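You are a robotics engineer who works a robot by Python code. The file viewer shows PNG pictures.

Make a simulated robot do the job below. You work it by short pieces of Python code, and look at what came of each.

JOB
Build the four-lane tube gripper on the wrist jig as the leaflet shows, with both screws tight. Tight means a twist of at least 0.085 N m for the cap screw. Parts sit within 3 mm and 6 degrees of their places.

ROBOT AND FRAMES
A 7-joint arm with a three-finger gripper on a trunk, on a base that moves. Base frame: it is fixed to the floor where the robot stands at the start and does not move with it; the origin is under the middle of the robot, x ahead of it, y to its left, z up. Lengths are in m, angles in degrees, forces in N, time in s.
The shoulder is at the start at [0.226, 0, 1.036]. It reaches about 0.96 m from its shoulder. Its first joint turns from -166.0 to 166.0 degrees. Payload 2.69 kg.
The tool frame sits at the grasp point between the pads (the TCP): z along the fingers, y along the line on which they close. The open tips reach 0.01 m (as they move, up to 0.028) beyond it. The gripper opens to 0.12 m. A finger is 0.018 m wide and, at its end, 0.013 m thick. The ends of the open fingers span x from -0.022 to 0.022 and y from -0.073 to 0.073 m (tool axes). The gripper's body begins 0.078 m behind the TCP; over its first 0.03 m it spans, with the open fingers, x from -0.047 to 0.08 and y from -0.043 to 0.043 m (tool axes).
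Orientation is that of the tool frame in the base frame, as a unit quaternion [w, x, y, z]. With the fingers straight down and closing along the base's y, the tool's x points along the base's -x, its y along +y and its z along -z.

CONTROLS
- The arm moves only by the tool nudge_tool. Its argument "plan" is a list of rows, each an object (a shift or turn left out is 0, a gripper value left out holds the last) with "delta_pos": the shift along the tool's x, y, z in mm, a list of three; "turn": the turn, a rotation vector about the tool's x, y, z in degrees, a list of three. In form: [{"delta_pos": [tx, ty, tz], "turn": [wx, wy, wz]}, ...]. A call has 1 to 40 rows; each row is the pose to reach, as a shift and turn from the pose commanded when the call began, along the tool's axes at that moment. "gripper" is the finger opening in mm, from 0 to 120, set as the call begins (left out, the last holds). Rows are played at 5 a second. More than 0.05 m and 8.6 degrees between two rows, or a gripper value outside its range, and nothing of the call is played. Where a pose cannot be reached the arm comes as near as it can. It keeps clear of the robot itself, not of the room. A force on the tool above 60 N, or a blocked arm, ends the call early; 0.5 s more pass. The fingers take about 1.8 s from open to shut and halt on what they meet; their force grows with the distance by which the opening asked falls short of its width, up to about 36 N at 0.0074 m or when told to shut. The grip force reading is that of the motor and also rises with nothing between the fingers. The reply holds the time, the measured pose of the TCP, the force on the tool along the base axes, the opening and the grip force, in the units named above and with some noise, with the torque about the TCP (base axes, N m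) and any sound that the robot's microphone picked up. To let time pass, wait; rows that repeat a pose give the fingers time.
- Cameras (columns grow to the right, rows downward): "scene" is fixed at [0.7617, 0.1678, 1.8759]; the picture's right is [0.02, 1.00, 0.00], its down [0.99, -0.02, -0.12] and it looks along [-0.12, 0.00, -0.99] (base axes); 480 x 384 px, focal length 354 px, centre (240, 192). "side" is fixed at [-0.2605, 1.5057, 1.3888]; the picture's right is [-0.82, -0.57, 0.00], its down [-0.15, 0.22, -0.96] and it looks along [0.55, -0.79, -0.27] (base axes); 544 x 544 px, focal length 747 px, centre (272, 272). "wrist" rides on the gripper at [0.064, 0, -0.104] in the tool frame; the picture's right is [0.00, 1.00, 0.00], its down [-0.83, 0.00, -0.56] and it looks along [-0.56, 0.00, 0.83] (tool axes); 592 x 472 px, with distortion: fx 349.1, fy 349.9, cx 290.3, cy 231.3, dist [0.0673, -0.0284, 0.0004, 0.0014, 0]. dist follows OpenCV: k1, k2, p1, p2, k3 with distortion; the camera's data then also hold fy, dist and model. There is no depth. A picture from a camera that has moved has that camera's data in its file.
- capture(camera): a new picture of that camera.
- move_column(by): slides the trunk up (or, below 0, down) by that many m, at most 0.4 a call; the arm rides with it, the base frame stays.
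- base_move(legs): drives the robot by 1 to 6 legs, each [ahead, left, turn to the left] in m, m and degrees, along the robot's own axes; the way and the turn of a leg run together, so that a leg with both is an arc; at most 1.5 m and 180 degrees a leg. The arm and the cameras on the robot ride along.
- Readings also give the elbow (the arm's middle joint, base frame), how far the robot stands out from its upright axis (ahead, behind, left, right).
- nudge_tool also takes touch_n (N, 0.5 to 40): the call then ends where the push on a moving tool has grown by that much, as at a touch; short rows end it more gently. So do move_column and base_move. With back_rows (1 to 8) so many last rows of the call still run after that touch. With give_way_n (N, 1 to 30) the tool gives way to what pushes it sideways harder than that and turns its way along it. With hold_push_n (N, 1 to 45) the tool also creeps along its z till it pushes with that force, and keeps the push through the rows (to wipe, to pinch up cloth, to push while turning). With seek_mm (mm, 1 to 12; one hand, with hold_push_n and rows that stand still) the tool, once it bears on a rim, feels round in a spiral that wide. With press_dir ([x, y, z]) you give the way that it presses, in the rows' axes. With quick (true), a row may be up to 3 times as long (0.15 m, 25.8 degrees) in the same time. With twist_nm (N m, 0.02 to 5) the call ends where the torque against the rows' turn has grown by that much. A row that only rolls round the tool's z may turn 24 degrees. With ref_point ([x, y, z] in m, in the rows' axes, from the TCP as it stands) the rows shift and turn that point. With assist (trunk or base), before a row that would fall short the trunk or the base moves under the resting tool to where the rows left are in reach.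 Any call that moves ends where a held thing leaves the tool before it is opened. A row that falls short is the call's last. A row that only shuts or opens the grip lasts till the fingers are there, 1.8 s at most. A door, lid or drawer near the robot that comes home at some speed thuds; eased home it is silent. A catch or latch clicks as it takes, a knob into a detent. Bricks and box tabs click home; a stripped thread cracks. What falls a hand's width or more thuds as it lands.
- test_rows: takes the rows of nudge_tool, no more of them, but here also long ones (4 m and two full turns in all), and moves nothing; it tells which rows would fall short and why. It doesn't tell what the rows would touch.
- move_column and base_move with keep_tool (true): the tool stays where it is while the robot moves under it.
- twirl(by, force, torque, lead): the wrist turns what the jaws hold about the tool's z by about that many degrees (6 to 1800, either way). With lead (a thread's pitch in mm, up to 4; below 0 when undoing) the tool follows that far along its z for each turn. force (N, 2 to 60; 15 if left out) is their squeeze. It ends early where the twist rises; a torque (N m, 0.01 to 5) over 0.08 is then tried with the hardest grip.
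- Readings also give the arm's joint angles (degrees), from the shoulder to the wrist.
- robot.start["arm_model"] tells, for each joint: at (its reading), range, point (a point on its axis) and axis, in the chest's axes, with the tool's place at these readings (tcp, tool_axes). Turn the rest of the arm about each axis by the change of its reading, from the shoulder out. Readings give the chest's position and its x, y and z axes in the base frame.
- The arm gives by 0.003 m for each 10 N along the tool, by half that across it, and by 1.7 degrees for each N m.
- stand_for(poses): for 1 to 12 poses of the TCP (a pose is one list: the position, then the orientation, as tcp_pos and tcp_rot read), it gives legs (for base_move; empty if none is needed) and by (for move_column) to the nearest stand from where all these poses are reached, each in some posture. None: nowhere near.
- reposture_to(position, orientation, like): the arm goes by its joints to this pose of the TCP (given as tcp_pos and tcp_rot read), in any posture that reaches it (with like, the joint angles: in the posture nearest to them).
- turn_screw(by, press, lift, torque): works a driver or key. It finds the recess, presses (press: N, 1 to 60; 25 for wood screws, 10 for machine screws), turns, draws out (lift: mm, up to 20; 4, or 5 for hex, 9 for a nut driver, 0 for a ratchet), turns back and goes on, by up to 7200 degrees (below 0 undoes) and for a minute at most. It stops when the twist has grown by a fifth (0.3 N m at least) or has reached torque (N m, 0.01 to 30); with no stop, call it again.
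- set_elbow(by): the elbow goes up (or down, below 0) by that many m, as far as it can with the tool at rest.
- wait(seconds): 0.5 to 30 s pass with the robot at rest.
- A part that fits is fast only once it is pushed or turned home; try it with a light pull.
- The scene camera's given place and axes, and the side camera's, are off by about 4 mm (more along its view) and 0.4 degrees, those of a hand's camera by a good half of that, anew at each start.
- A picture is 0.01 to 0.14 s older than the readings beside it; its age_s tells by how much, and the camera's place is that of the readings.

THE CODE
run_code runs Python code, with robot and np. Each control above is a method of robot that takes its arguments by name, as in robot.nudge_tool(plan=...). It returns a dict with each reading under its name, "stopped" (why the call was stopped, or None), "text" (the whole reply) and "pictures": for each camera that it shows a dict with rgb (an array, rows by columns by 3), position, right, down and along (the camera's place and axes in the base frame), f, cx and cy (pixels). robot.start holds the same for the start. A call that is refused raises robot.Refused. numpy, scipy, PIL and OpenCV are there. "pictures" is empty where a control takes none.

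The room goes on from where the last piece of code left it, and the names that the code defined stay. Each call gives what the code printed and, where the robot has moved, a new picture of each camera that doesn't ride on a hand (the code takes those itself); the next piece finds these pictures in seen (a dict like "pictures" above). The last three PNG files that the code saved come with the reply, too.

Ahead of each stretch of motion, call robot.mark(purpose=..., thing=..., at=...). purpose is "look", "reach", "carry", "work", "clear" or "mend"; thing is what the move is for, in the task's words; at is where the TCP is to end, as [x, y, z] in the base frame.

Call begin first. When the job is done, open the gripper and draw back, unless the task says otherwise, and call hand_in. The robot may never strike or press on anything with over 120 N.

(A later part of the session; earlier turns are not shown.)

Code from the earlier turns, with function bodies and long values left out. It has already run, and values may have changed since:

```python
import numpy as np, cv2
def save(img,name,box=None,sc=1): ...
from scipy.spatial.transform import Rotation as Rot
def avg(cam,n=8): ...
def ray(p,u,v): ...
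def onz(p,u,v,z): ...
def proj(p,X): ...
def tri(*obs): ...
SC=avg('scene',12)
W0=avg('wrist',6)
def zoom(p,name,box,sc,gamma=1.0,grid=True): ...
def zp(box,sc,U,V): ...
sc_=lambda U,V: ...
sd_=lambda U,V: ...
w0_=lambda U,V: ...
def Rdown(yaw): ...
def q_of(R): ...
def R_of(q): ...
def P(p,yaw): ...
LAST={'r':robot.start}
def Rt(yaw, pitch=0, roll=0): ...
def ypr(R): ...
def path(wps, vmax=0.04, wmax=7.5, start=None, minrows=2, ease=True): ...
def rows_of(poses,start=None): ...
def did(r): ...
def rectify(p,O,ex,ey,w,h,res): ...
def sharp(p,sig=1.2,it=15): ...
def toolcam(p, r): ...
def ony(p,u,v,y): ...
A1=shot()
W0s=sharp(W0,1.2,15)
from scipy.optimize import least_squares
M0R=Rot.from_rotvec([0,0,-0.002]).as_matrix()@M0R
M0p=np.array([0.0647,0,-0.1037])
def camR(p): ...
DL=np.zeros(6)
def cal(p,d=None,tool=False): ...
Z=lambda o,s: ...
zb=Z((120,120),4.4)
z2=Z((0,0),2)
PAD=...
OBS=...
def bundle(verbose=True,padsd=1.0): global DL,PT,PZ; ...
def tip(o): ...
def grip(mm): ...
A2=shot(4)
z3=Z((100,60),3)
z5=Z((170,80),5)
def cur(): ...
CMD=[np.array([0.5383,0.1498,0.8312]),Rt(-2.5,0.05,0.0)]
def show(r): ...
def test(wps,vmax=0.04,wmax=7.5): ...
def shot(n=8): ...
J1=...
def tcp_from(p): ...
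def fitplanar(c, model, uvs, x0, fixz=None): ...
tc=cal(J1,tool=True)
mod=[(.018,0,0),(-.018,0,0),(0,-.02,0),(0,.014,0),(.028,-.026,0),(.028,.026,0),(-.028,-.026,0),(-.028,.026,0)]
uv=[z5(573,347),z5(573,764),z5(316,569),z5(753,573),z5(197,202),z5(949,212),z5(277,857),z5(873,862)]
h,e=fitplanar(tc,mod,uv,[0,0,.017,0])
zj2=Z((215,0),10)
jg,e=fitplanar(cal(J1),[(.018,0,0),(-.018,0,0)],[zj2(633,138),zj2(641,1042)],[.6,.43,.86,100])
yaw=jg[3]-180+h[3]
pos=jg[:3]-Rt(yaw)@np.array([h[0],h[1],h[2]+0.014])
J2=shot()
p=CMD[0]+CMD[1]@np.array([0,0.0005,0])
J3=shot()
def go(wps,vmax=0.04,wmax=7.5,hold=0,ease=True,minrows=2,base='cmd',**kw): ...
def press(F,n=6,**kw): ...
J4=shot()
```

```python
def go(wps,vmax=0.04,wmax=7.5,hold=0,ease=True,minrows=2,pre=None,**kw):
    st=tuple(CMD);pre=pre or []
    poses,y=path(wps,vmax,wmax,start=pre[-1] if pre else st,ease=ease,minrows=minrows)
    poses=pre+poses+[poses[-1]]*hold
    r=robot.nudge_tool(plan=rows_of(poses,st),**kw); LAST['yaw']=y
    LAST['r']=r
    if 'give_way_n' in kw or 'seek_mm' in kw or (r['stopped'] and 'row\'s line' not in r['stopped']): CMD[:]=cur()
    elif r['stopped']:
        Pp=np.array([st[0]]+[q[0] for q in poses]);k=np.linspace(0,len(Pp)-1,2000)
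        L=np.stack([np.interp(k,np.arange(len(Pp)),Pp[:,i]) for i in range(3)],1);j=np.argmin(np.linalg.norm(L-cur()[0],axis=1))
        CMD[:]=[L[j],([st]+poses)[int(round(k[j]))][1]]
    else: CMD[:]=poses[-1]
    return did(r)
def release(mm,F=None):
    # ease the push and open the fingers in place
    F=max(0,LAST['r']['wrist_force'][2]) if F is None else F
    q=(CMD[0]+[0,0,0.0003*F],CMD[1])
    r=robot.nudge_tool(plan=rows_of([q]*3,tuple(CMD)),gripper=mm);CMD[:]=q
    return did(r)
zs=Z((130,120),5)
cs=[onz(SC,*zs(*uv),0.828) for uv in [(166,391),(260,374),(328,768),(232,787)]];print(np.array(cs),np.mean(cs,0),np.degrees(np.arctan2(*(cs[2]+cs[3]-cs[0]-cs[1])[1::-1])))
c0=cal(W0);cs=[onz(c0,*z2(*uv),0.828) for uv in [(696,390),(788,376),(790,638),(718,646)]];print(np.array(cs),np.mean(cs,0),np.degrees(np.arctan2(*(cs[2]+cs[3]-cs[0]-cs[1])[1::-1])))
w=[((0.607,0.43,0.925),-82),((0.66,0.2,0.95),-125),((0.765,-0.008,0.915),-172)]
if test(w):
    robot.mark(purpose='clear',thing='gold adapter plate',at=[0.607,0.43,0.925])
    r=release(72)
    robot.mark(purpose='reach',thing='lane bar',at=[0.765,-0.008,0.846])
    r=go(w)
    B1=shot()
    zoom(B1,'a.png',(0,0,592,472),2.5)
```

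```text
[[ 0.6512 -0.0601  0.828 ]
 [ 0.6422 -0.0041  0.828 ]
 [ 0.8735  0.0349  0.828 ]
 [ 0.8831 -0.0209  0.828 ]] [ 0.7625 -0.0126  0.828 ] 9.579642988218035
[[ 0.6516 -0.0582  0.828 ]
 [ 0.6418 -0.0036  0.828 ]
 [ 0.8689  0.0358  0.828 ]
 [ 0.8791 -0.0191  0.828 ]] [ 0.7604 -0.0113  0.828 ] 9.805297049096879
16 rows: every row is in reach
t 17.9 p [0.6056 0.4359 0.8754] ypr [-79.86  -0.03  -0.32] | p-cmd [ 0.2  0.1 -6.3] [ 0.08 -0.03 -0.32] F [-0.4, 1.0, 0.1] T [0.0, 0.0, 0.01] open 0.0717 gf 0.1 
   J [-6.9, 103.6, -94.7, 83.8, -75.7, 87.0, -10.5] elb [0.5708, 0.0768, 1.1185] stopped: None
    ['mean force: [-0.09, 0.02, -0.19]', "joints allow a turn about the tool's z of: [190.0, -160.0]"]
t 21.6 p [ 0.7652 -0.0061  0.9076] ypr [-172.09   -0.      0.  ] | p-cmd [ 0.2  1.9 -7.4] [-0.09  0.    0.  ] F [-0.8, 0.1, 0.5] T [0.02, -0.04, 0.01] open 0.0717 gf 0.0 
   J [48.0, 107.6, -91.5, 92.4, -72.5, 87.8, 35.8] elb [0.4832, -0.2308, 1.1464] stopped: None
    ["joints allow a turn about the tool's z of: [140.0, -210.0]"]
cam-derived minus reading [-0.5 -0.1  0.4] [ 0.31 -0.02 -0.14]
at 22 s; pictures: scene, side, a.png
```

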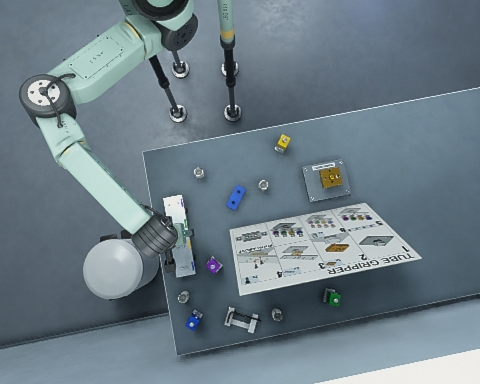

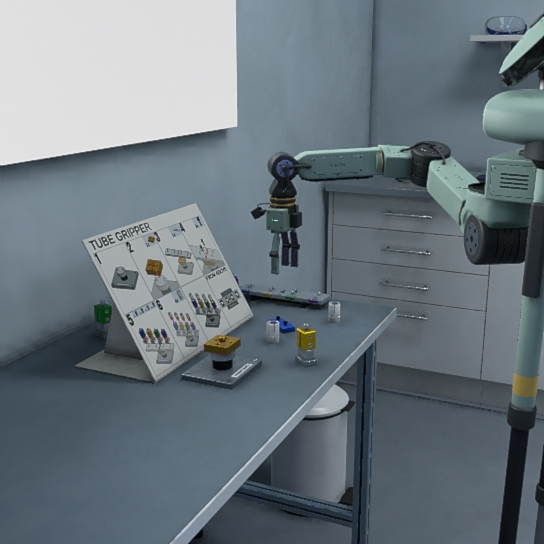

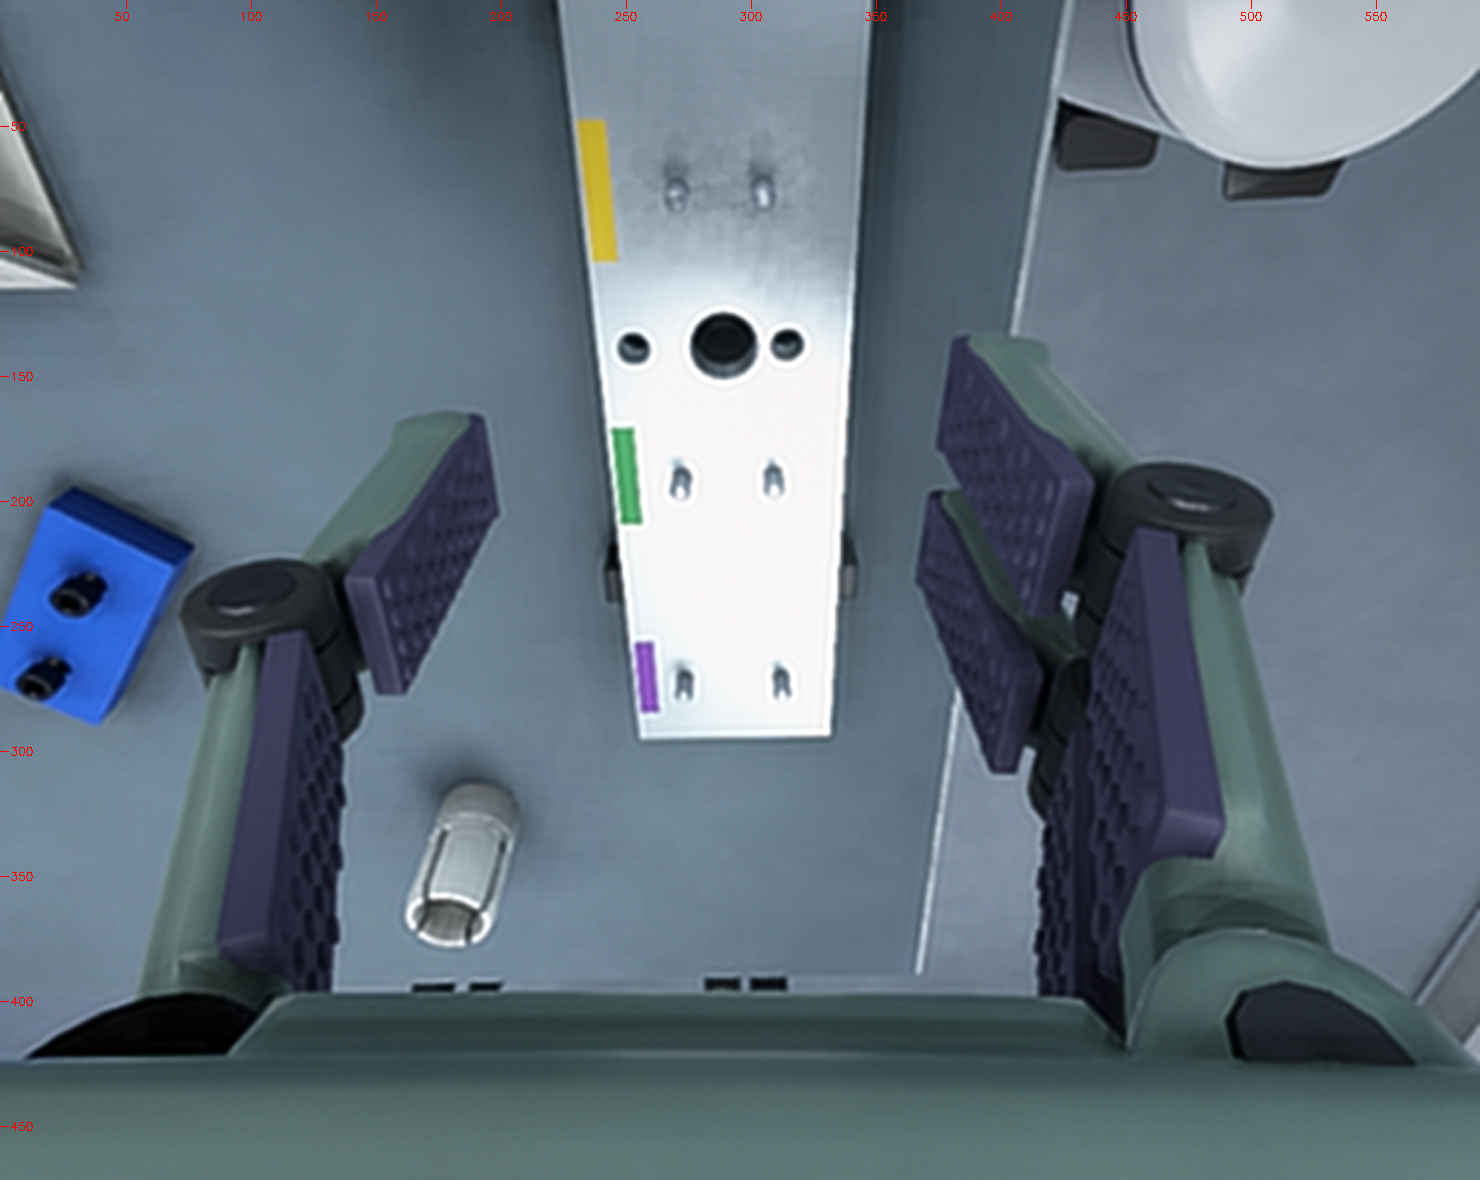

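```python
CMD[0]=CMD[0]+[0,0.001,-0.007];B1['cmd']=tuple(CMD)
zoom(B1,'a.png',(215,35,365,305),5)
zoom(W0s,'b.png',(335,178,410,330),9)
zoom(B1,'c.png',(0,185,100,300),9,0.7)
```

```text
at 22 s; pictures: a.png, b.png, c.png
```

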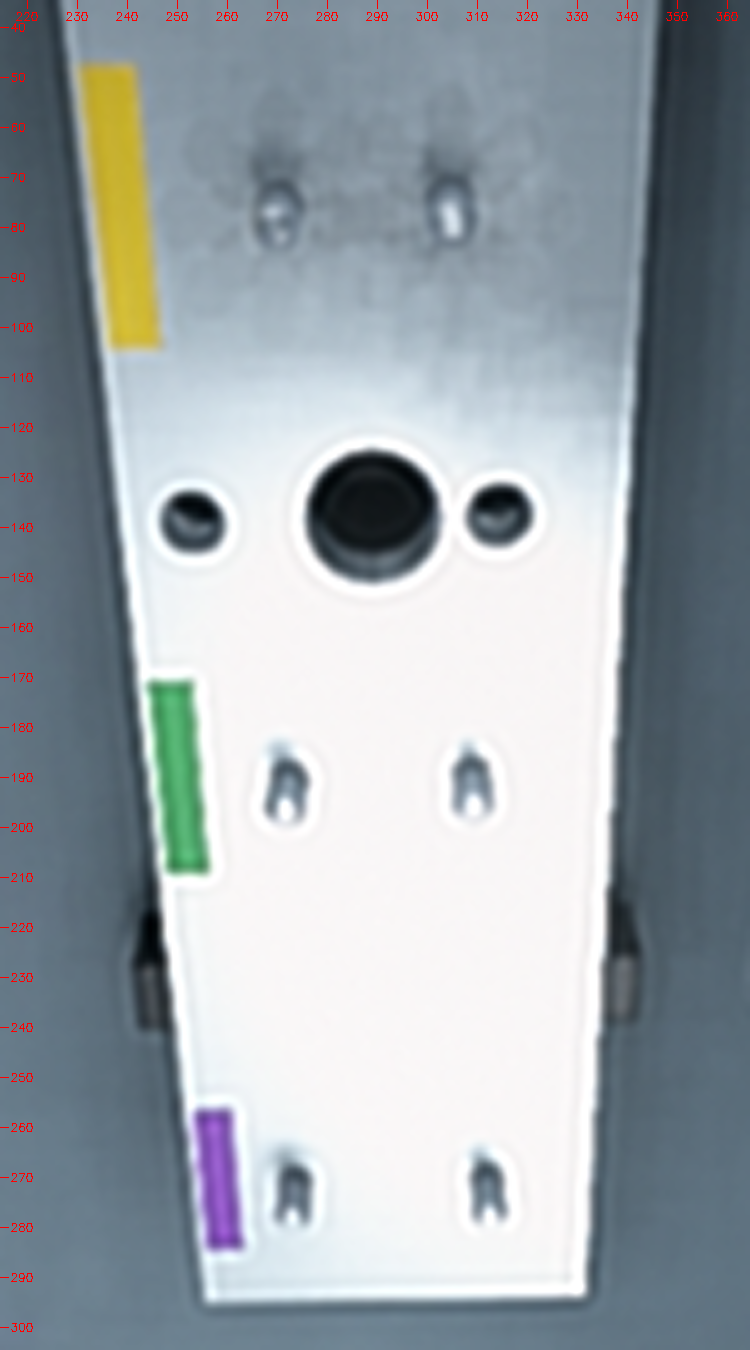

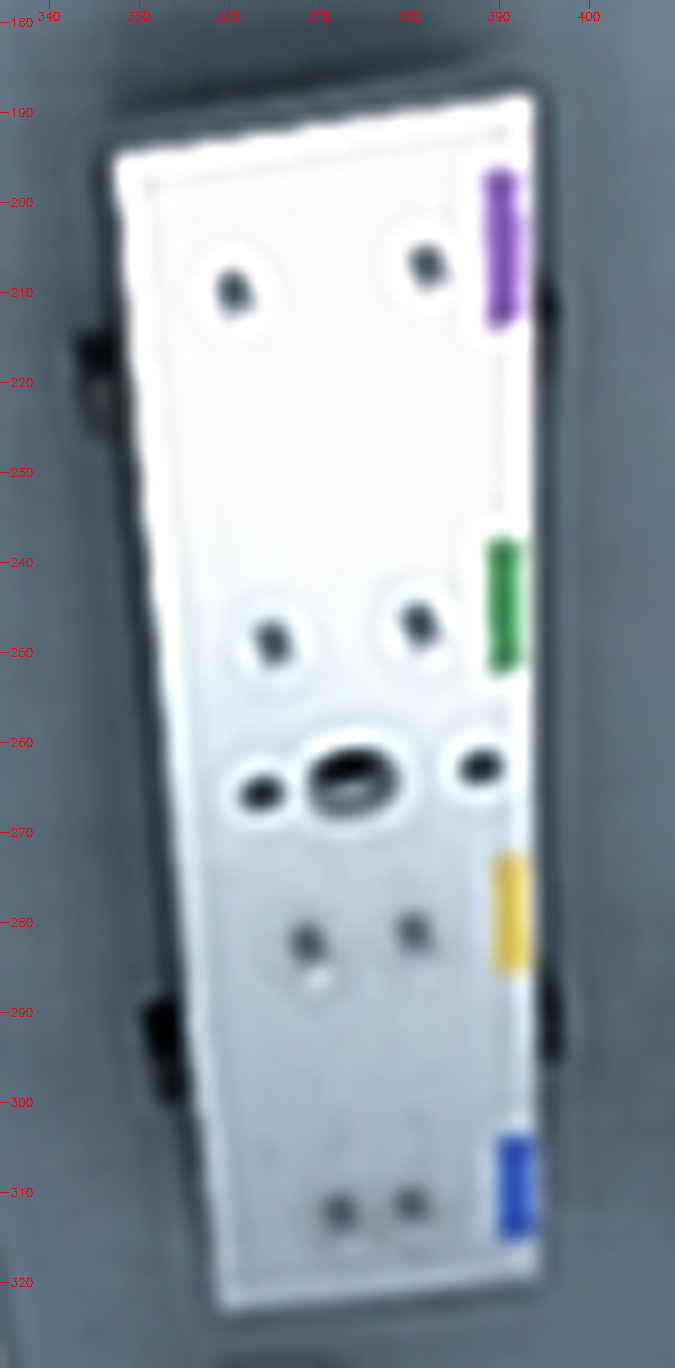

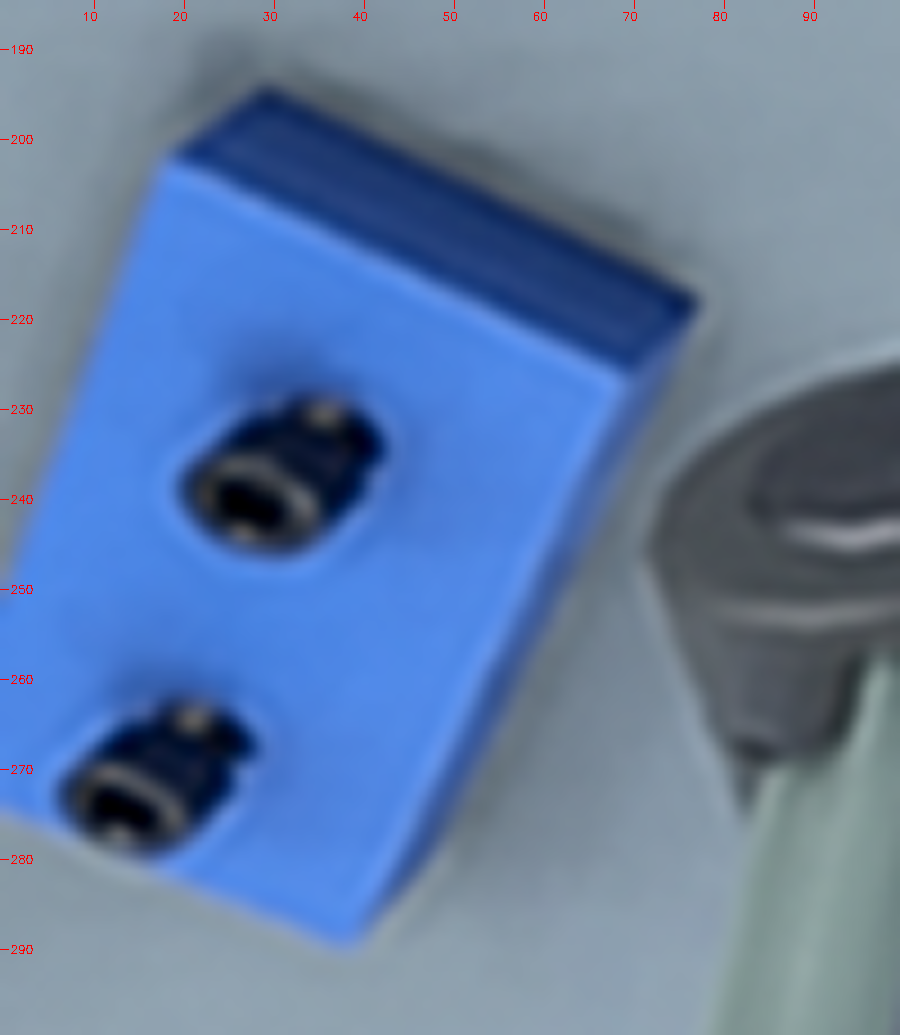

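```python
zB=Z((215,35),5);zW=Z((335,178),9);zH=Z((0,185),9)
OBS.update({'barHole':[(B1,zB(373,516)),(W0,zW(353,781))],'barFar':[(B1,zB(193,522)),(W0,zW(481,767))],'barNear':[(B1,zB(499,514)),(W0,zW(262,793))],
'barC1':[(B1,zB(205,1303)),(W0,zW(534,93))],'barC2':[(B1,zB(588,1298)),(W0,zW(111,153))],
'barP':[(B1,zB(219,1180)),(W0,zW(501,249))],'barG':[(B1,zB(178,780)),(W0,zW(504,606))],'barY':[(B1,zB(122,212)),(W0,zW(511,916))],
'scr1':[(A1,zb(871,765)),(A2,z3(686,924)),(B1,zH(121,811))],'scr2':[(A1,zb(763,905)),(B1,zH(249,504))],
'hold3':[(A1,zb(634,893)),(B1,zH(627,381))],'hold4':[(A1,zb(793,953)),(B1,zH(165,157))]})
OBS['hold1'].append((B1,zH(346,950)))
VIEWERR={}
def cal(p,d=None,tool=False,e=None):
    d=DL if d is None else d
    if tool: t,R=np.zeros(3),np.eye(3)
    else:
        if 'pose' not in p: p['pose']=tcp_from(p)
        t,R=p['pose']; e=VIEWERR.get(id(p),np.zeros(6)) if e is None else e
        t=t+e[:3];R=Rot.from_rotvec(e[3:]).as_matrix()@R
    C=R@Rot.from_rotvec(d[3:]).as_matrix()@M0R
    q=dict(p);q['position']=t+R@(M0p+d[:3]);q['right'],q['down'],q['along']=C.T;return q
INHAND=[(J1,np.array(mod,float),np.array(uv))]
def bundle(verbose=True,padsd=1.0):
    global DL,PT,PZ
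    zk=sorted({o[4] for o in PAD});names=list(OBS)
    views=list({id(p):p for n in names for p,_ in OBS[n]}.values());nv=len(views);nh=len(INHAND)
    X0=[tri(*[(cal(p),*uv) for p,uv in OBS[n]])[0] for n in names]
    n0=10+len(zk);n1=n0+6*nv;n2=n1+4*nh
    x0=np.r_[DL,0.0085,0.013,0,0,[0.02 if k[0]=='t' else -0.02 for k in zk],np.zeros(6*nv),[0,0,0.018,0]*nh,np.ravel(X0)]
    def res(x):
        d=x[:6];E=x[n0:n1].reshape(-1,6)
        out=[d[:3]/0.002,d[3:]/0.004,x[8:10]/0.001,[(x[10+zk.index('t120')]-0.0095)/0.0007],(E/np.array([.0005]*3+[.002]*3)).ravel()];tc=cal(W0,d,True)
        for op,sd,c,e,k,uv in PAD:
            out.append((proj(tc,[c*x[7]+e*x[6],sd*(op/2+(x[8] if k[0]=='t' else x[9])),x[10+zk.index(k)]])[0]-uv)/padsd)
        for (p,m,u),hh in zip(INHAND,x[n1:n2].reshape(-1,4)):
            out+= [((proj(tc,hh[:3]+m@Rot.from_rotvec([0,0,hh[3]]).as_matrix().T)-u)/0.5).ravel(),[hh[1]/0.0002,hh[3]/0.003]]
        X=x[n2:].reshape(-1,3);cache={id(p):cal(p,d,e=e) for p,e in zip(views,E)}
        for n,Xi in zip(names,X):
            for p,uv in OBS[n]: out.append((proj(cache[id(p)],Xi)[0]-uv)/0.5)
        return np.concatenate(out)
    s=least_squares(res,x0,x_scale=0.001,loss='soft_l1',f_scale=2,max_nfev=25);x=s.x;DL=x[:6].copy()
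    for p,e in zip(views,x[n0:n1].reshape(-1,6)): VIEWERR[id(p)]=e
    sd=np.sqrt(np.diag(np.linalg.inv(s.jac.T@s.jac)))
    PT=dict(zip(names,x[n2:].reshape(-1,3)));PZ={k:round(float(v),4) for k,v in zip(zk,x[10:n0])}
    print('DL mm',DL[:3]*1000,'deg',np.degrees(DL[3:]),'sd',sd[:3]*1000,np.degrees(sd[3:6]),'w,c,yo',x[6:10],PZ,'rms',np.sqrt(np.mean(s.fun**2)))
    print('view err',(x[n0:n1].reshape(-1,6)*np.array([1000]*3+[57.3]*3)).round(2))
    for n in names:
        if verbose is True or n.startswith(verbose): print(n,PT[n],tri(*[(cal(p),*uv) for p,uv in OBS[n]])[1])
    return s
s_=bundle()
c=cal(B1);zt=PT['barHole'][2]
print([onz(c,*zB(*u),zt) for u in [(68,0),(205,1303),(654,0),(588,1298)]])
```

```text
DL mm [-0.1549  2.0588 -1.1465] deg [ 0.0732  0.1192 -0.2976] sd [0.56   0.2556 0.9537] [0.0912 0.1345 0.0855] w,c,yo [0.0088 0.0129 0.0003 0.002 ] {'b76': -0.022, 't120': 0.0096, 't76': 0.0237} rms 0.41038502020805223
view err [[-0.03  0.27 -0.16  0.01  0.01  0.07]
 [-0.03  0.16 -0.19 -0.03  0.03  0.04]
 [-0.09 -0.09  0.37  0.01 -0.03 -0.05]
 [ 0.16 -0.35  0.   -0.02 -0.    0.  ]]
adBig [0.5196 0.1513 0.8148] [0.0, 0.0, 0.0]
adSmall [0.5556 0.1497 0.8151] [0.1, 0.1, 0.0]
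adFar [0.5369 0.1306 0.8147] [0.1, 0.0, 0.1]
adC1 [0.5088 0.1259 0.8139] [0.0, 0.1, 0.1]
adC2 [0.5649 0.1234 0.8147] [0.2, 0.1, 0.3]
adC3 [0.5666 0.1754 0.8152] [0.1, 0.3, 0.2]
adBoss [0.5378 0.1506 0.8228] [0.1, 0.1]
hold1 [0.6149 0.1629 0.8111] [0.2, 0.2, 0.4, 0.0]
hold2 [0.6303 0.1908 0.8103] [0.1, 0.3, 0.4]
barHole [ 0.7654 -0.0085  0.8231] [0.1, 0.1]
barFar [0.7619 0.0111 0.8235] [0.0, 0.0]
barNear [ 0.7677 -0.0222  0.8233] [0.1, 0.1]
barC1 [ 0.6445 -0.001   0.8233] [0.2, 0.2]
barC2 [ 0.654  -0.057   0.8233] [0.2, 0.2]
barP [ 0.6687 -0.0009  0.8237] [0.2, 0.2]
barG [0.7304 0.01   0.8239] [0.3, 0.3]
barY [0.7922 0.0207 0.8241] [0.0, 0.0]
scr1 [0.6382 0.1682 0.8209] [0.1, 0.1, 0.0]
scr2 [0.6698 0.1515 0.8206] [0.1, 0.1]
hold3 [0.6776 0.1292 0.8109] [0.0, 0.0]
hold4 [0.6929 0.1568 0.8113] [0.0, 0.0]
[array([0.8093, 0.0269, 0.8231]), array([ 0.6443, -0.0011,  0.8231]), array([ 0.8173, -0.0274,  0.8231]), array([ 0.6538, -0.0569,  0.8231])]
at 22 s; pictures: none, as the robot has not moved
```

```python
def resync(q):
    # take the fitted error of this view into the commanded pose
    c=cal(q);t,R=q['pose'];e=VIEWERR.get(id(q),np.zeros(6))
    CMD[:]=[t+e[:3],Rot.from_rotvec(e[3:]).as_matrix()@R]
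resync(B1)
r=go([((0.7654,-0.0085,0.8395),-170.1)],vmax=0.022)
r=grip(46)
B2=shot()
zoom(B2,'a.png',(150,0,430,400),3.2)
```

```text
t 23.2 p [ 0.7652 -0.0092  0.8372] ypr [-170.24    0.11   -0.01] | p-cmd [-0.2 -0.7 -2.3] [-0.14  0.11 -0.01] F [-1.1, 0.0, -0.6] T [0.03, 0.02, 0.02] open 0.0717 gf 0.1 
   J [47.8, 102.7, -96.8, 94.5, -77.7, 82.5, 35.4] elb [0.4891, -0.2378, 1.1145] stopped: None
    ["joints allow a turn about the tool's z of: [140.0, -200.0]"]
t 24.1 p [ 0.7654 -0.0091  0.8371] ypr [-170.24    0.11   -0.01] | p-cmd [ 0.  -0.6 -2.4] [-0.14  0.11 -0.01] F [0.4, -0.3, -0.4] T [0.02, -0.02, -0.03] open 0.0559 gf 35.8 
   J [47.8, 102.7, -96.8, 94.5, -77.7, 82.5, 35.3] elb [0.4852, -0.2373, 1.1131] stopped: None
    ['mean force: [0.51, 0.09, 0.16]', "joints allow a turn about the tool's z of: [140.0, -200.0]"]
cam-derived minus reading [-2.7  0.8  1.2] [ 0.16 -0.02 -0.02]
at 24 s; pictures: scene, side, a.png
```

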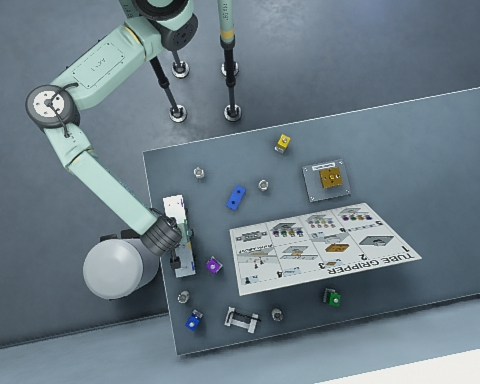

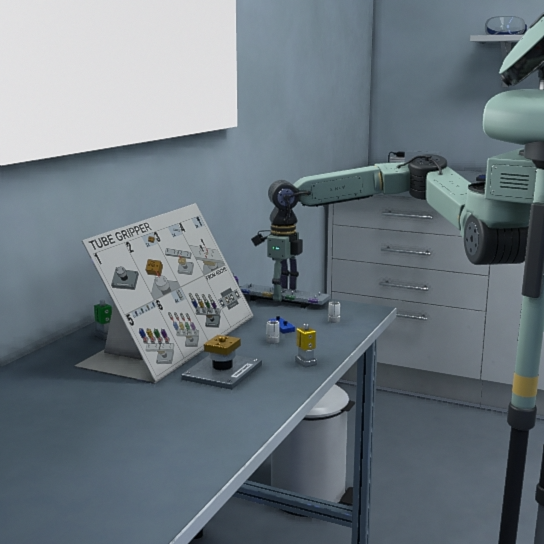

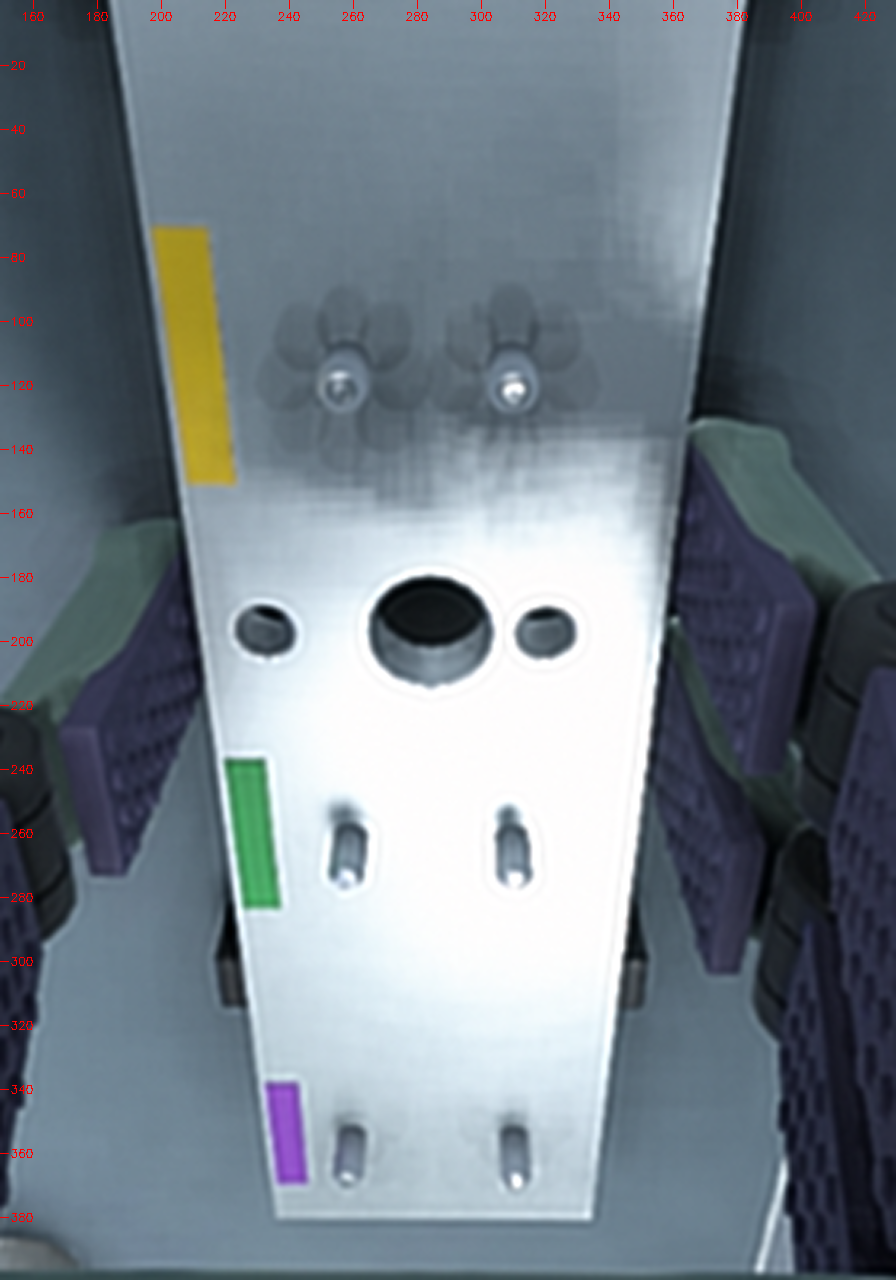

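```python
CMD[0]=CMD[0]+[0,0,-0.0008]
zB2=Z((150,0),3.2);tc=cal(B2,tool=True)
modB=[(0,0,0),(0,-.02,0),(0,.014,0),(-.118,-.028,0),(-.118,.028,0)]
uvB=[zB2(431,630),zB2(265,630),zB2(546,632),zB2(275,1219),zB2(593,1219)]
hb,e=fitplanar(tc,modB,uvB,[0,0,.015,0]);print(hb,e)
for nm,u in dict(edgeL=(114,0),edgeR=(745,0),c1=(275,1219),c2=(593,1219),y1=(153,226),y2=(236,485),g1=(225,759),g2=(281,908),p1=(266,1083),p2=(308,1184)).items(): print(nm,onz(tc,*zB2(*u),hb[2])-np.r_[hb[:2],0])
for nm,u in dict(y1=(339,387),y2=(513,388),g1=(346,879),g2=(515,879),p1=(348,1179),p2=(517,1181)).items(): print(nm,onz(tc,*zB2(*u),hb[2]-0.008)-np.r_[hb[:2],0])
h,e=fitplanar(tc,mod,uv,[0,0,.017,0]);print('adapter in hand',h,e)
jg,e=fitplanar(cal(J1),[(.018,0,0),(-.018,0,0)],[zj2(633,138),zj2(641,1042)],[.6,.43,.86,100]);print('jig',jg)
# obstacles
LB=np.array([0.752,0.141,0.802]);Lu=np.array([-0.172,0.985,0]);Lv=np.array([0.49,0.0856,0.8675])
def d_leaf(X):
    X=np.atleast_2d(X)-LB;a=np.clip(X@Lu,0,0.42);b=np.clip(X@Lv,0,0.305)
    return np.linalg.norm(X-a[:,None]*Lu-b[:,None]*Lv,axis=1)
STAND={'yellow':(0.499,0.304,0.884),'purple':(0.852,0.091,0.884),'blue':(1.005,0.033,0.884),'green':(0.952,0.43,0.884),'c1':(0.582,0.051,0.848),'c2':(0.624,0.243,0.848),'c3':(0.941,0.003,0.848),'c4':(0.994,0.272,0.848)}
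def handpts(op):
    pts=[(x,s*(op/2+y),z) for s in(1,-1) for x in(-.022,.022) for y,z in((0,tip(op)),(.013,tip(op)),(.024,-.025))]
    pts+=[(x,y,z) for x in(-.06,.047) for y in(-.05,.05) for z in(-.078,-.15)]+[(x,y,z) for x in(.06,.095) for y in(-.025,.025) for z in(-.085,-.135)]
    pts+=[(.06*np.cos(a),.06*np.sin(a),z) for a in np.arange(0,6.28,.52) for z in(-.2,-.27)]
    return np.array(pts)
def clear(wps,op,extra=None,skip=(),vmax=0.02):
    poses,_=path(wps,vmax,4,start=tuple(CMD));pts=handpts(op)
    if extra is not None: pts=np.vstack([pts,extra])
    X=np.vstack([p+pts@R.T for p,R in poses]);out={'leaf':d_leaf(X).min(),'zmin':X[:,2].min()}
    for k,s in STAND.items():
        if k in skip: continue
        d=np.hypot(np.maximum(np.linalg.norm(X[:,:2]-s[:2],axis=1)-(0.013 if k[0]=='c' else 0.02),0),np.maximum(X[:,2]-s[2],0));out[k]=d.min()
    print({k:round(float(v),3) for k,v in out.items() if v<0.08 or k in('leaf','zmin')})
barpts=np.array([(x,y,z) for x in np.linspace(-.118,.118,13) for y in(-.028,0,.028) for z in(0.007,0.026)])
yaw=-80.05
posB=np.array([0.6051,0.4358,0.863])-Rt(yaw)@np.array([hb[0],hb[1],hb[2]+0.010]);print(posB)
w=[((0.755,-0.006,0.885),-169),((0.69,0.10,0.935),-140),((0.62,0.30,0.94),-92),(posB+[0.001,-0.015,0.04],yaw),(posB+[0,0,0.014],yaw)]
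clear(w,0.056,barpts);test(w)
```

```text
[ 0.0005 -0.0001  0.0154 -0.1429] 0.26257565194616106
edgeL [ 0.0621 -0.0278  0.0154]
edgeR [0.0625 0.0279 0.0154]
c1 [-0.1181 -0.028   0.0154]
c2 [-0.1176  0.0285  0.0154]
y1 [ 0.0442 -0.0271  0.0154]
y2 [ 0.0181 -0.0217  0.0154]
g1 [-0.0191 -0.0269  0.0154]
g2 [-0.0449 -0.0215  0.0154]
p1 [-0.0823 -0.0267  0.0154]
p2 [-0.1082 -0.0215  0.0154]
y1 [ 0.0313 -0.0089  0.0074]
y2 [0.0313 0.0084 0.0074]
g1 [-0.0325 -0.0111  0.0074]
g2 [-0.0324  0.0111  0.0074]
p1 [-0.0955 -0.0134  0.0074]
p2 [-0.0957  0.0138  0.0074]
adapter in hand [ 0.0008 -0.      0.0171  0.117 ] 0.23985886691664315
jig [ 0.6047  0.4364  0.8603 99.9547]
[0.6053 0.4353 0.8884]
{'leaf': 0.01, 'zmin': 0.82, 'yellow': 0.063, 'purple': 0.001, 'c1': 0.054, 'c2': 0.062, 'c3': 0.046}
18 rows: every row is in reach
at 24 s; pictures: scene, side
```

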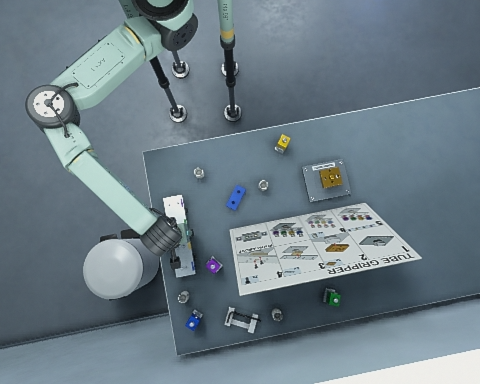

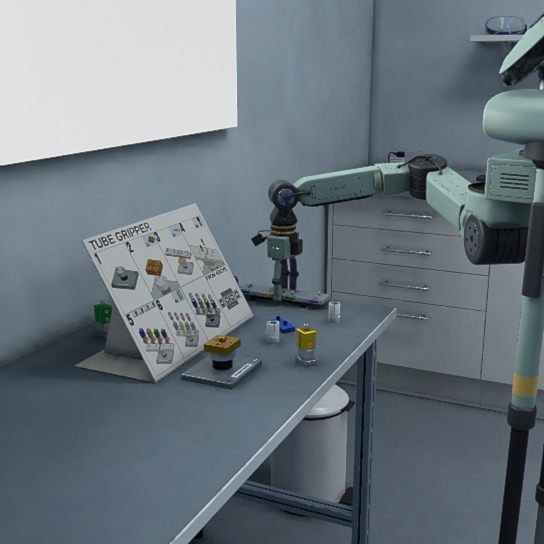

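```python
yaw=-80.1
w=[((0.76,-0.008,0.89),-170),((0.715,0.015,0.94),-163),((0.635,0.14,0.95),-128),((0.607,0.31,0.945),-90),(posB+[0.001,-0.015,0.04],yaw),(posB+[0,0,0.014],yaw)]
clear(w,0.056,barpts)
```

```text
{'leaf': 0.045, 'zmin': 0.82, 'yellow': 0.059, 'purple': 0.023, 'c1': 0.066, 'c2': 0.065, 'c3': 0.045}
at 24 s; pictures: none, as the robot has not moved
```

```python
if test(w):
    robot.mark(purpose='carry',thing='lane bar',at=[float(a) for a in posB])
    r=go(w,vmax=0.035)
    B3=shot()
    zoom(B3,'a.png',(200,150,370,250),7,1.0)
    zoom(avg('side',6),'b.png',(160,290,290,385),9,0.7)
```

```text
19 rows: every row is in reach
t 28.6 p [0.6066 0.4345 0.9021] ypr [-80.18  -0.18  -0.15] | p-cmd [ 1.3 -0.8 -0.3] [-0.08 -0.18 -0.15] F [0.1, 0.0, -4.3] T [-0.02, -0.01, 0.01] open 0.0559 gf 35.6 
   J [-6.4, 103.9, -91.0, 83.1, -75.9, 90.7, -10.3] elb [0.5663, 0.0724, 1.1246] stopped: None
    ["joints allow a turn about the tool's z of: [190.0, -160.0]"]
cam-derived minus reading [-1.  -1.9  0.6] [ 0.17  0.08 -0.01]
at 29 s; pictures: scene, side, a.png, b.png
```

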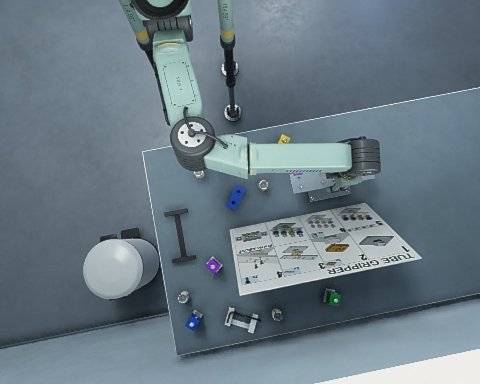

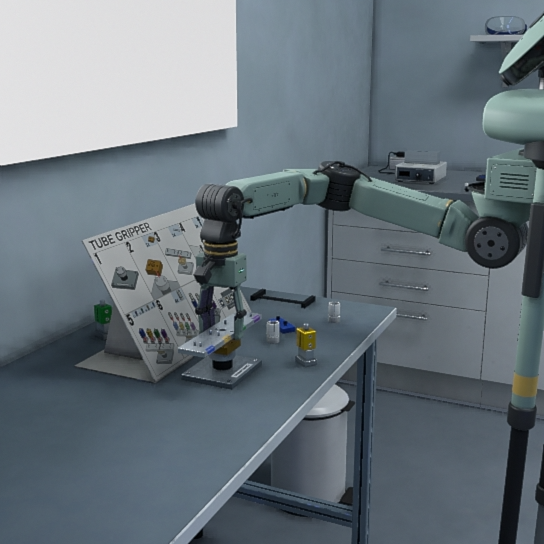

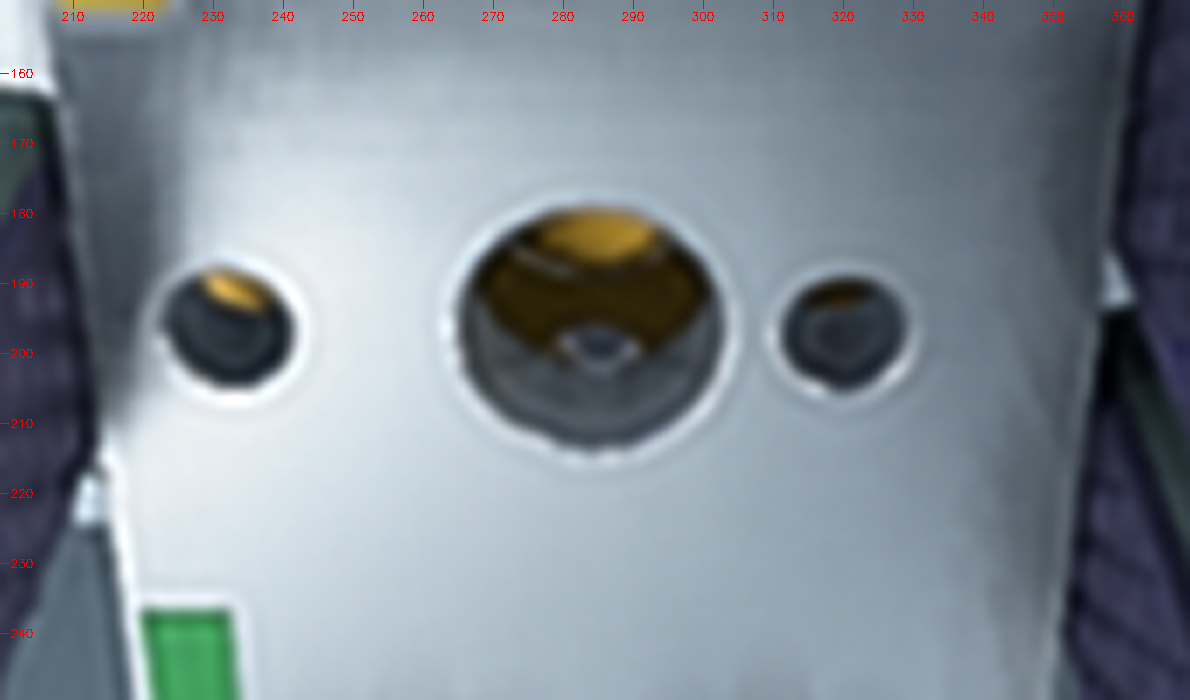

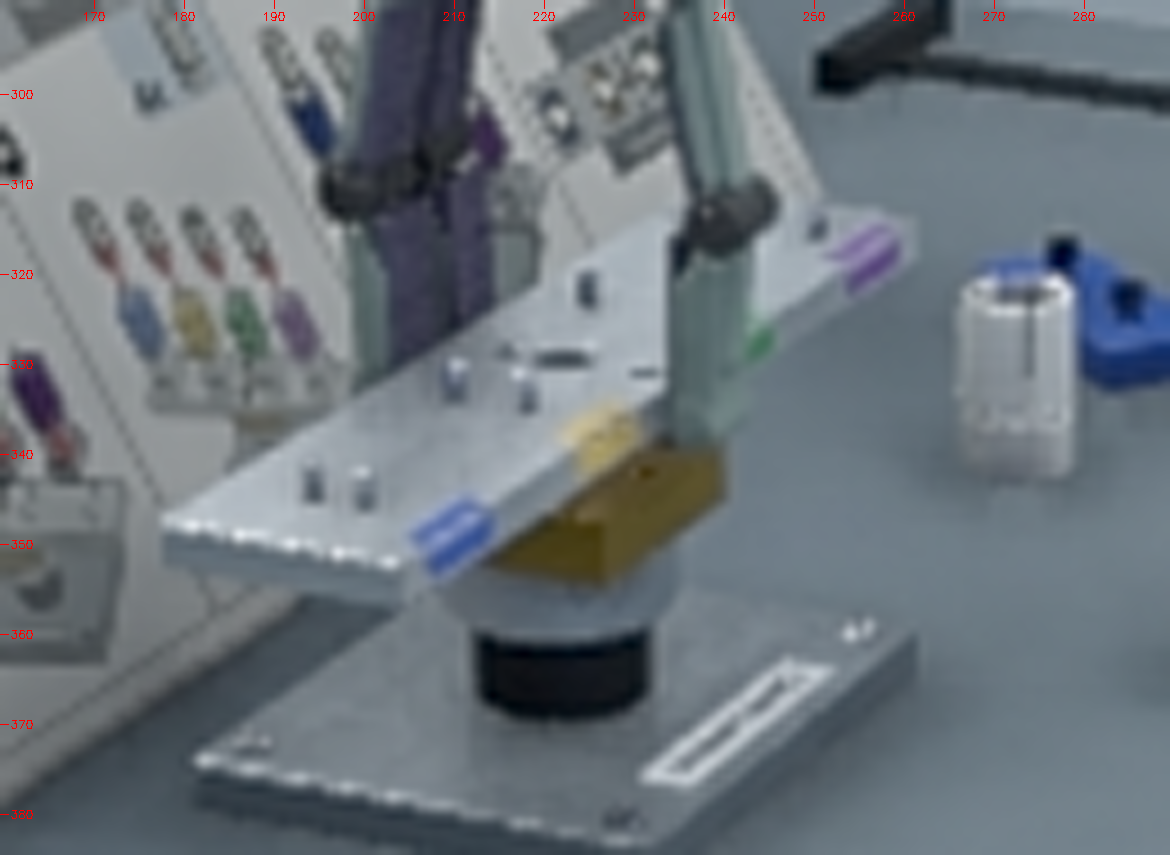

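```python
print(proj(tc,[[hb[0]-.0052,hb[1],0.0314],[hb[0]-.018,hb[1],0.0394]]))
r=go([(posB+[0,0,-0.006],yaw)],vmax=0.003,ease=False,touch_n=10)
B4=shot()
zoom(B4,'a.png',(200,150,370,250),7,1.0)
zoom(avg('side',6),'b.png',(160,290,290,385),9,0.7)
```

```text
[[284.6659 189.8091]
 [284.9603 206.4107]]
t 30.0 p [0.6067 0.4338 0.8992] ypr [-80.18  -0.1   -0.24] | p-cmd [ 1.4 -1.5 -0. ] [-0.08 -0.1  -0.24] F [0.5, -0.8, -4.9] T [0.05, -0.03, -0.04] open 0.0559 gf 35.9 
   J [-6.5, 103.8, -91.2, 83.2, -76.0, 90.5, -10.2] elb [0.5707, 0.0738, 1.1212] stopped: stopped in row 4: the force on the tool changed by as much as was asked; the commanded pose now lies on the row's line, as far along as the tool got
    ["joints allow a turn about the tool's z of: [190.0, -160.0]", "stopped in row 4: the force on the tool changed by as much as was asked; the commanded pose now lies on the row's line, as far along as the tool got"]
cam-derived minus reading [-1.6 -0.8  0.3] [0.12 0.07 0.09]
at 30 s; pictures: scene, side, a.png, b.png
```

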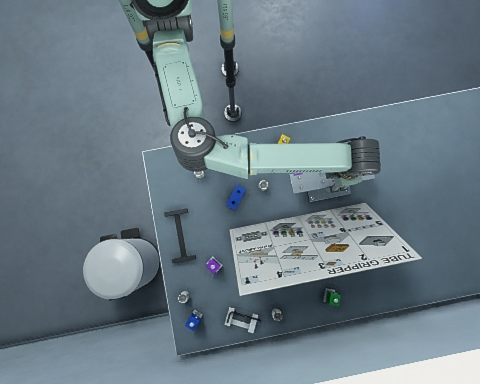

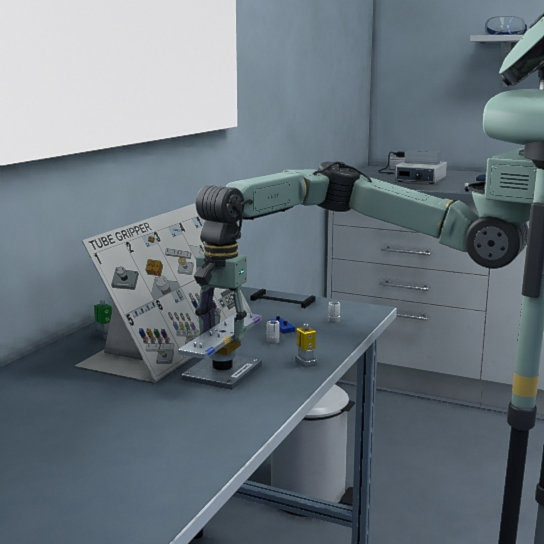

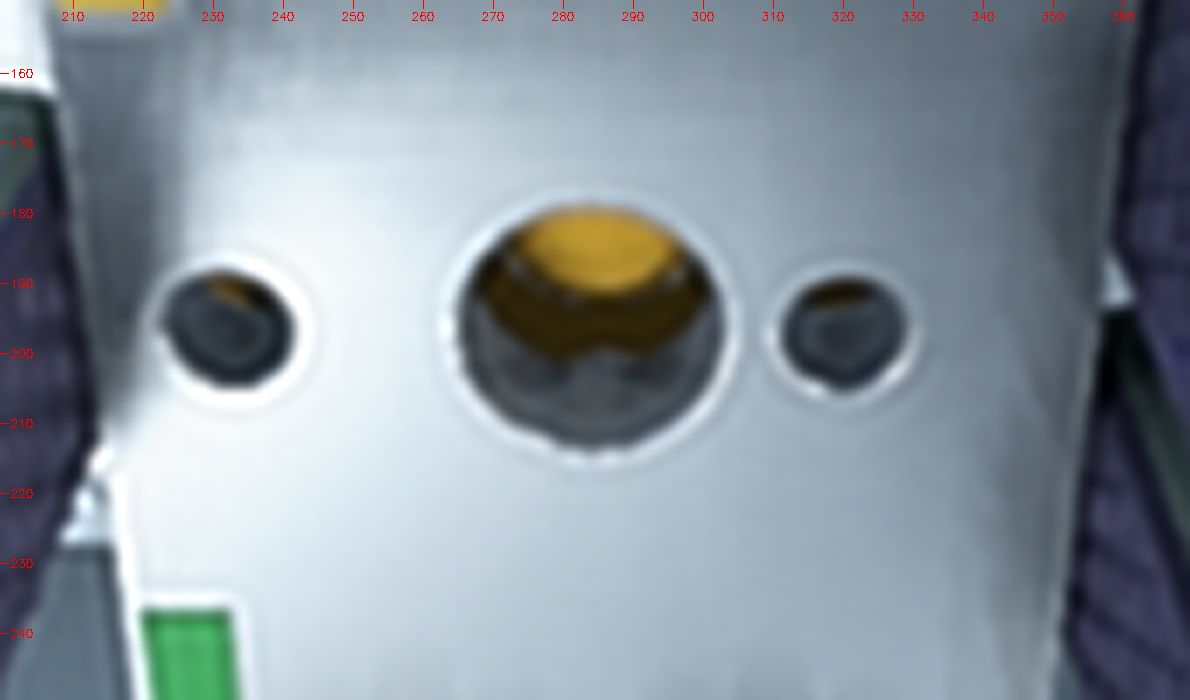

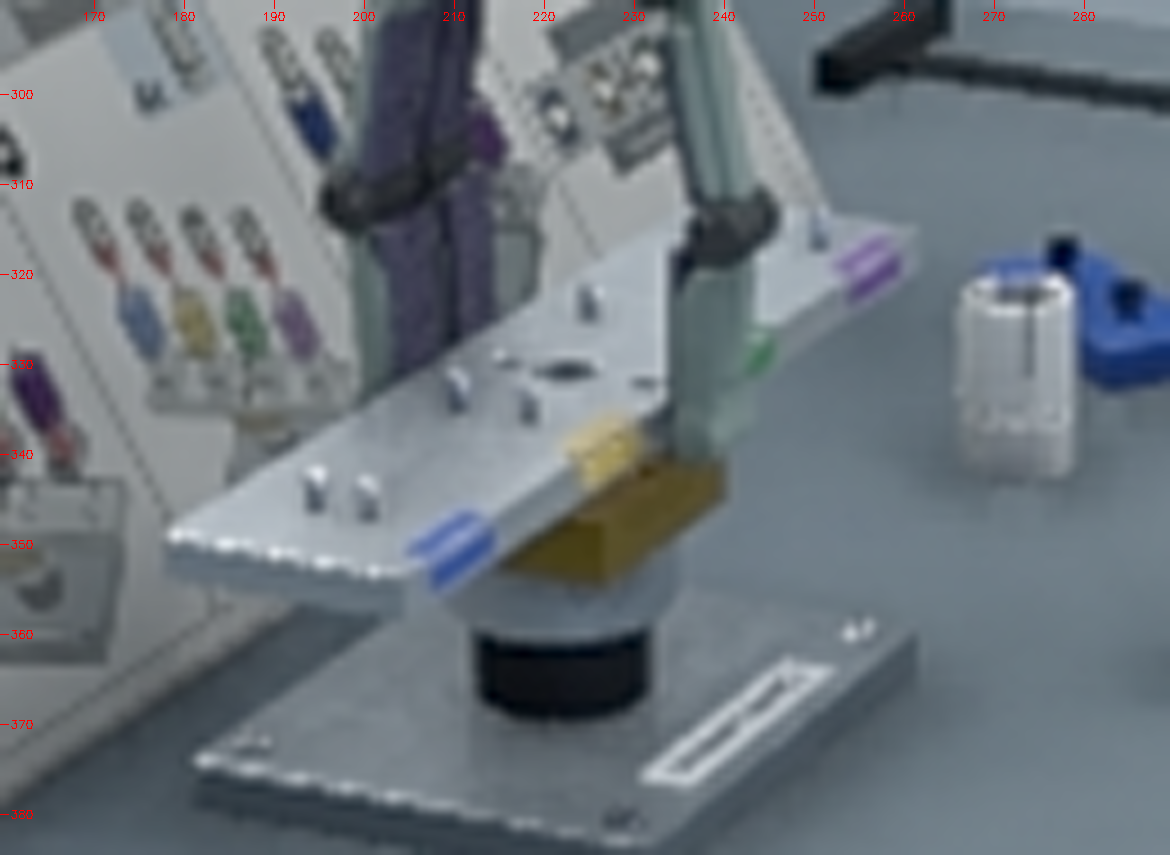

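```python
zoom(B4,'a.png',(258,172,312,220),20,0.6);zoom(B3,'b.png',(258,172,312,220),20,0.6);zoom(J2,'c.png',(258,172,312,225),20,0.9)
for T in (0.008,0.010,0.012): print(T,proj(tc,[[hb[0]-.0072,hb[1],hb[2]+T],[hb[0]-.0072,hb[1],hb[2]],[hb[0]+.0072,hb[1],hb[2]],[hb[0],hb[1]+.0072,hb[2]]]).ravel())
for H in (0.007,0.008,0.009,0.01): print(H,proj(tc,[[h[0],h[1],h[2]-H],[h[0]-0.005,h[1],h[2]-H],[h[0],h[1]+0.005,h[2]-H]]).ravel())
```

```text
0.008 [284.3939 202.8117 284.0864 212.5847 283.9858 179.5356 302.5834 196.6842]
0.01 [284.4665 200.5047 284.0864 212.5847 283.9858 179.5356 302.5834 196.6842]
0.012 [284.5376 198.2486 284.0864 212.5847 283.9858 179.5356 302.5834 196.6842]
0.007 [283.9188 202.5554 283.9569 214.0428 297.2511 202.6449]
0.008 [283.8745 203.8647 283.9138 215.3957 297.2915 203.9548]
0.009 [283.8297 205.1907 283.8701 216.7655 297.3325 205.2814]
0.01 [283.7843 206.5338 283.826  218.1527 297.3741 206.625 ]
at 30 s; pictures: a.png, b.png, c.png
```

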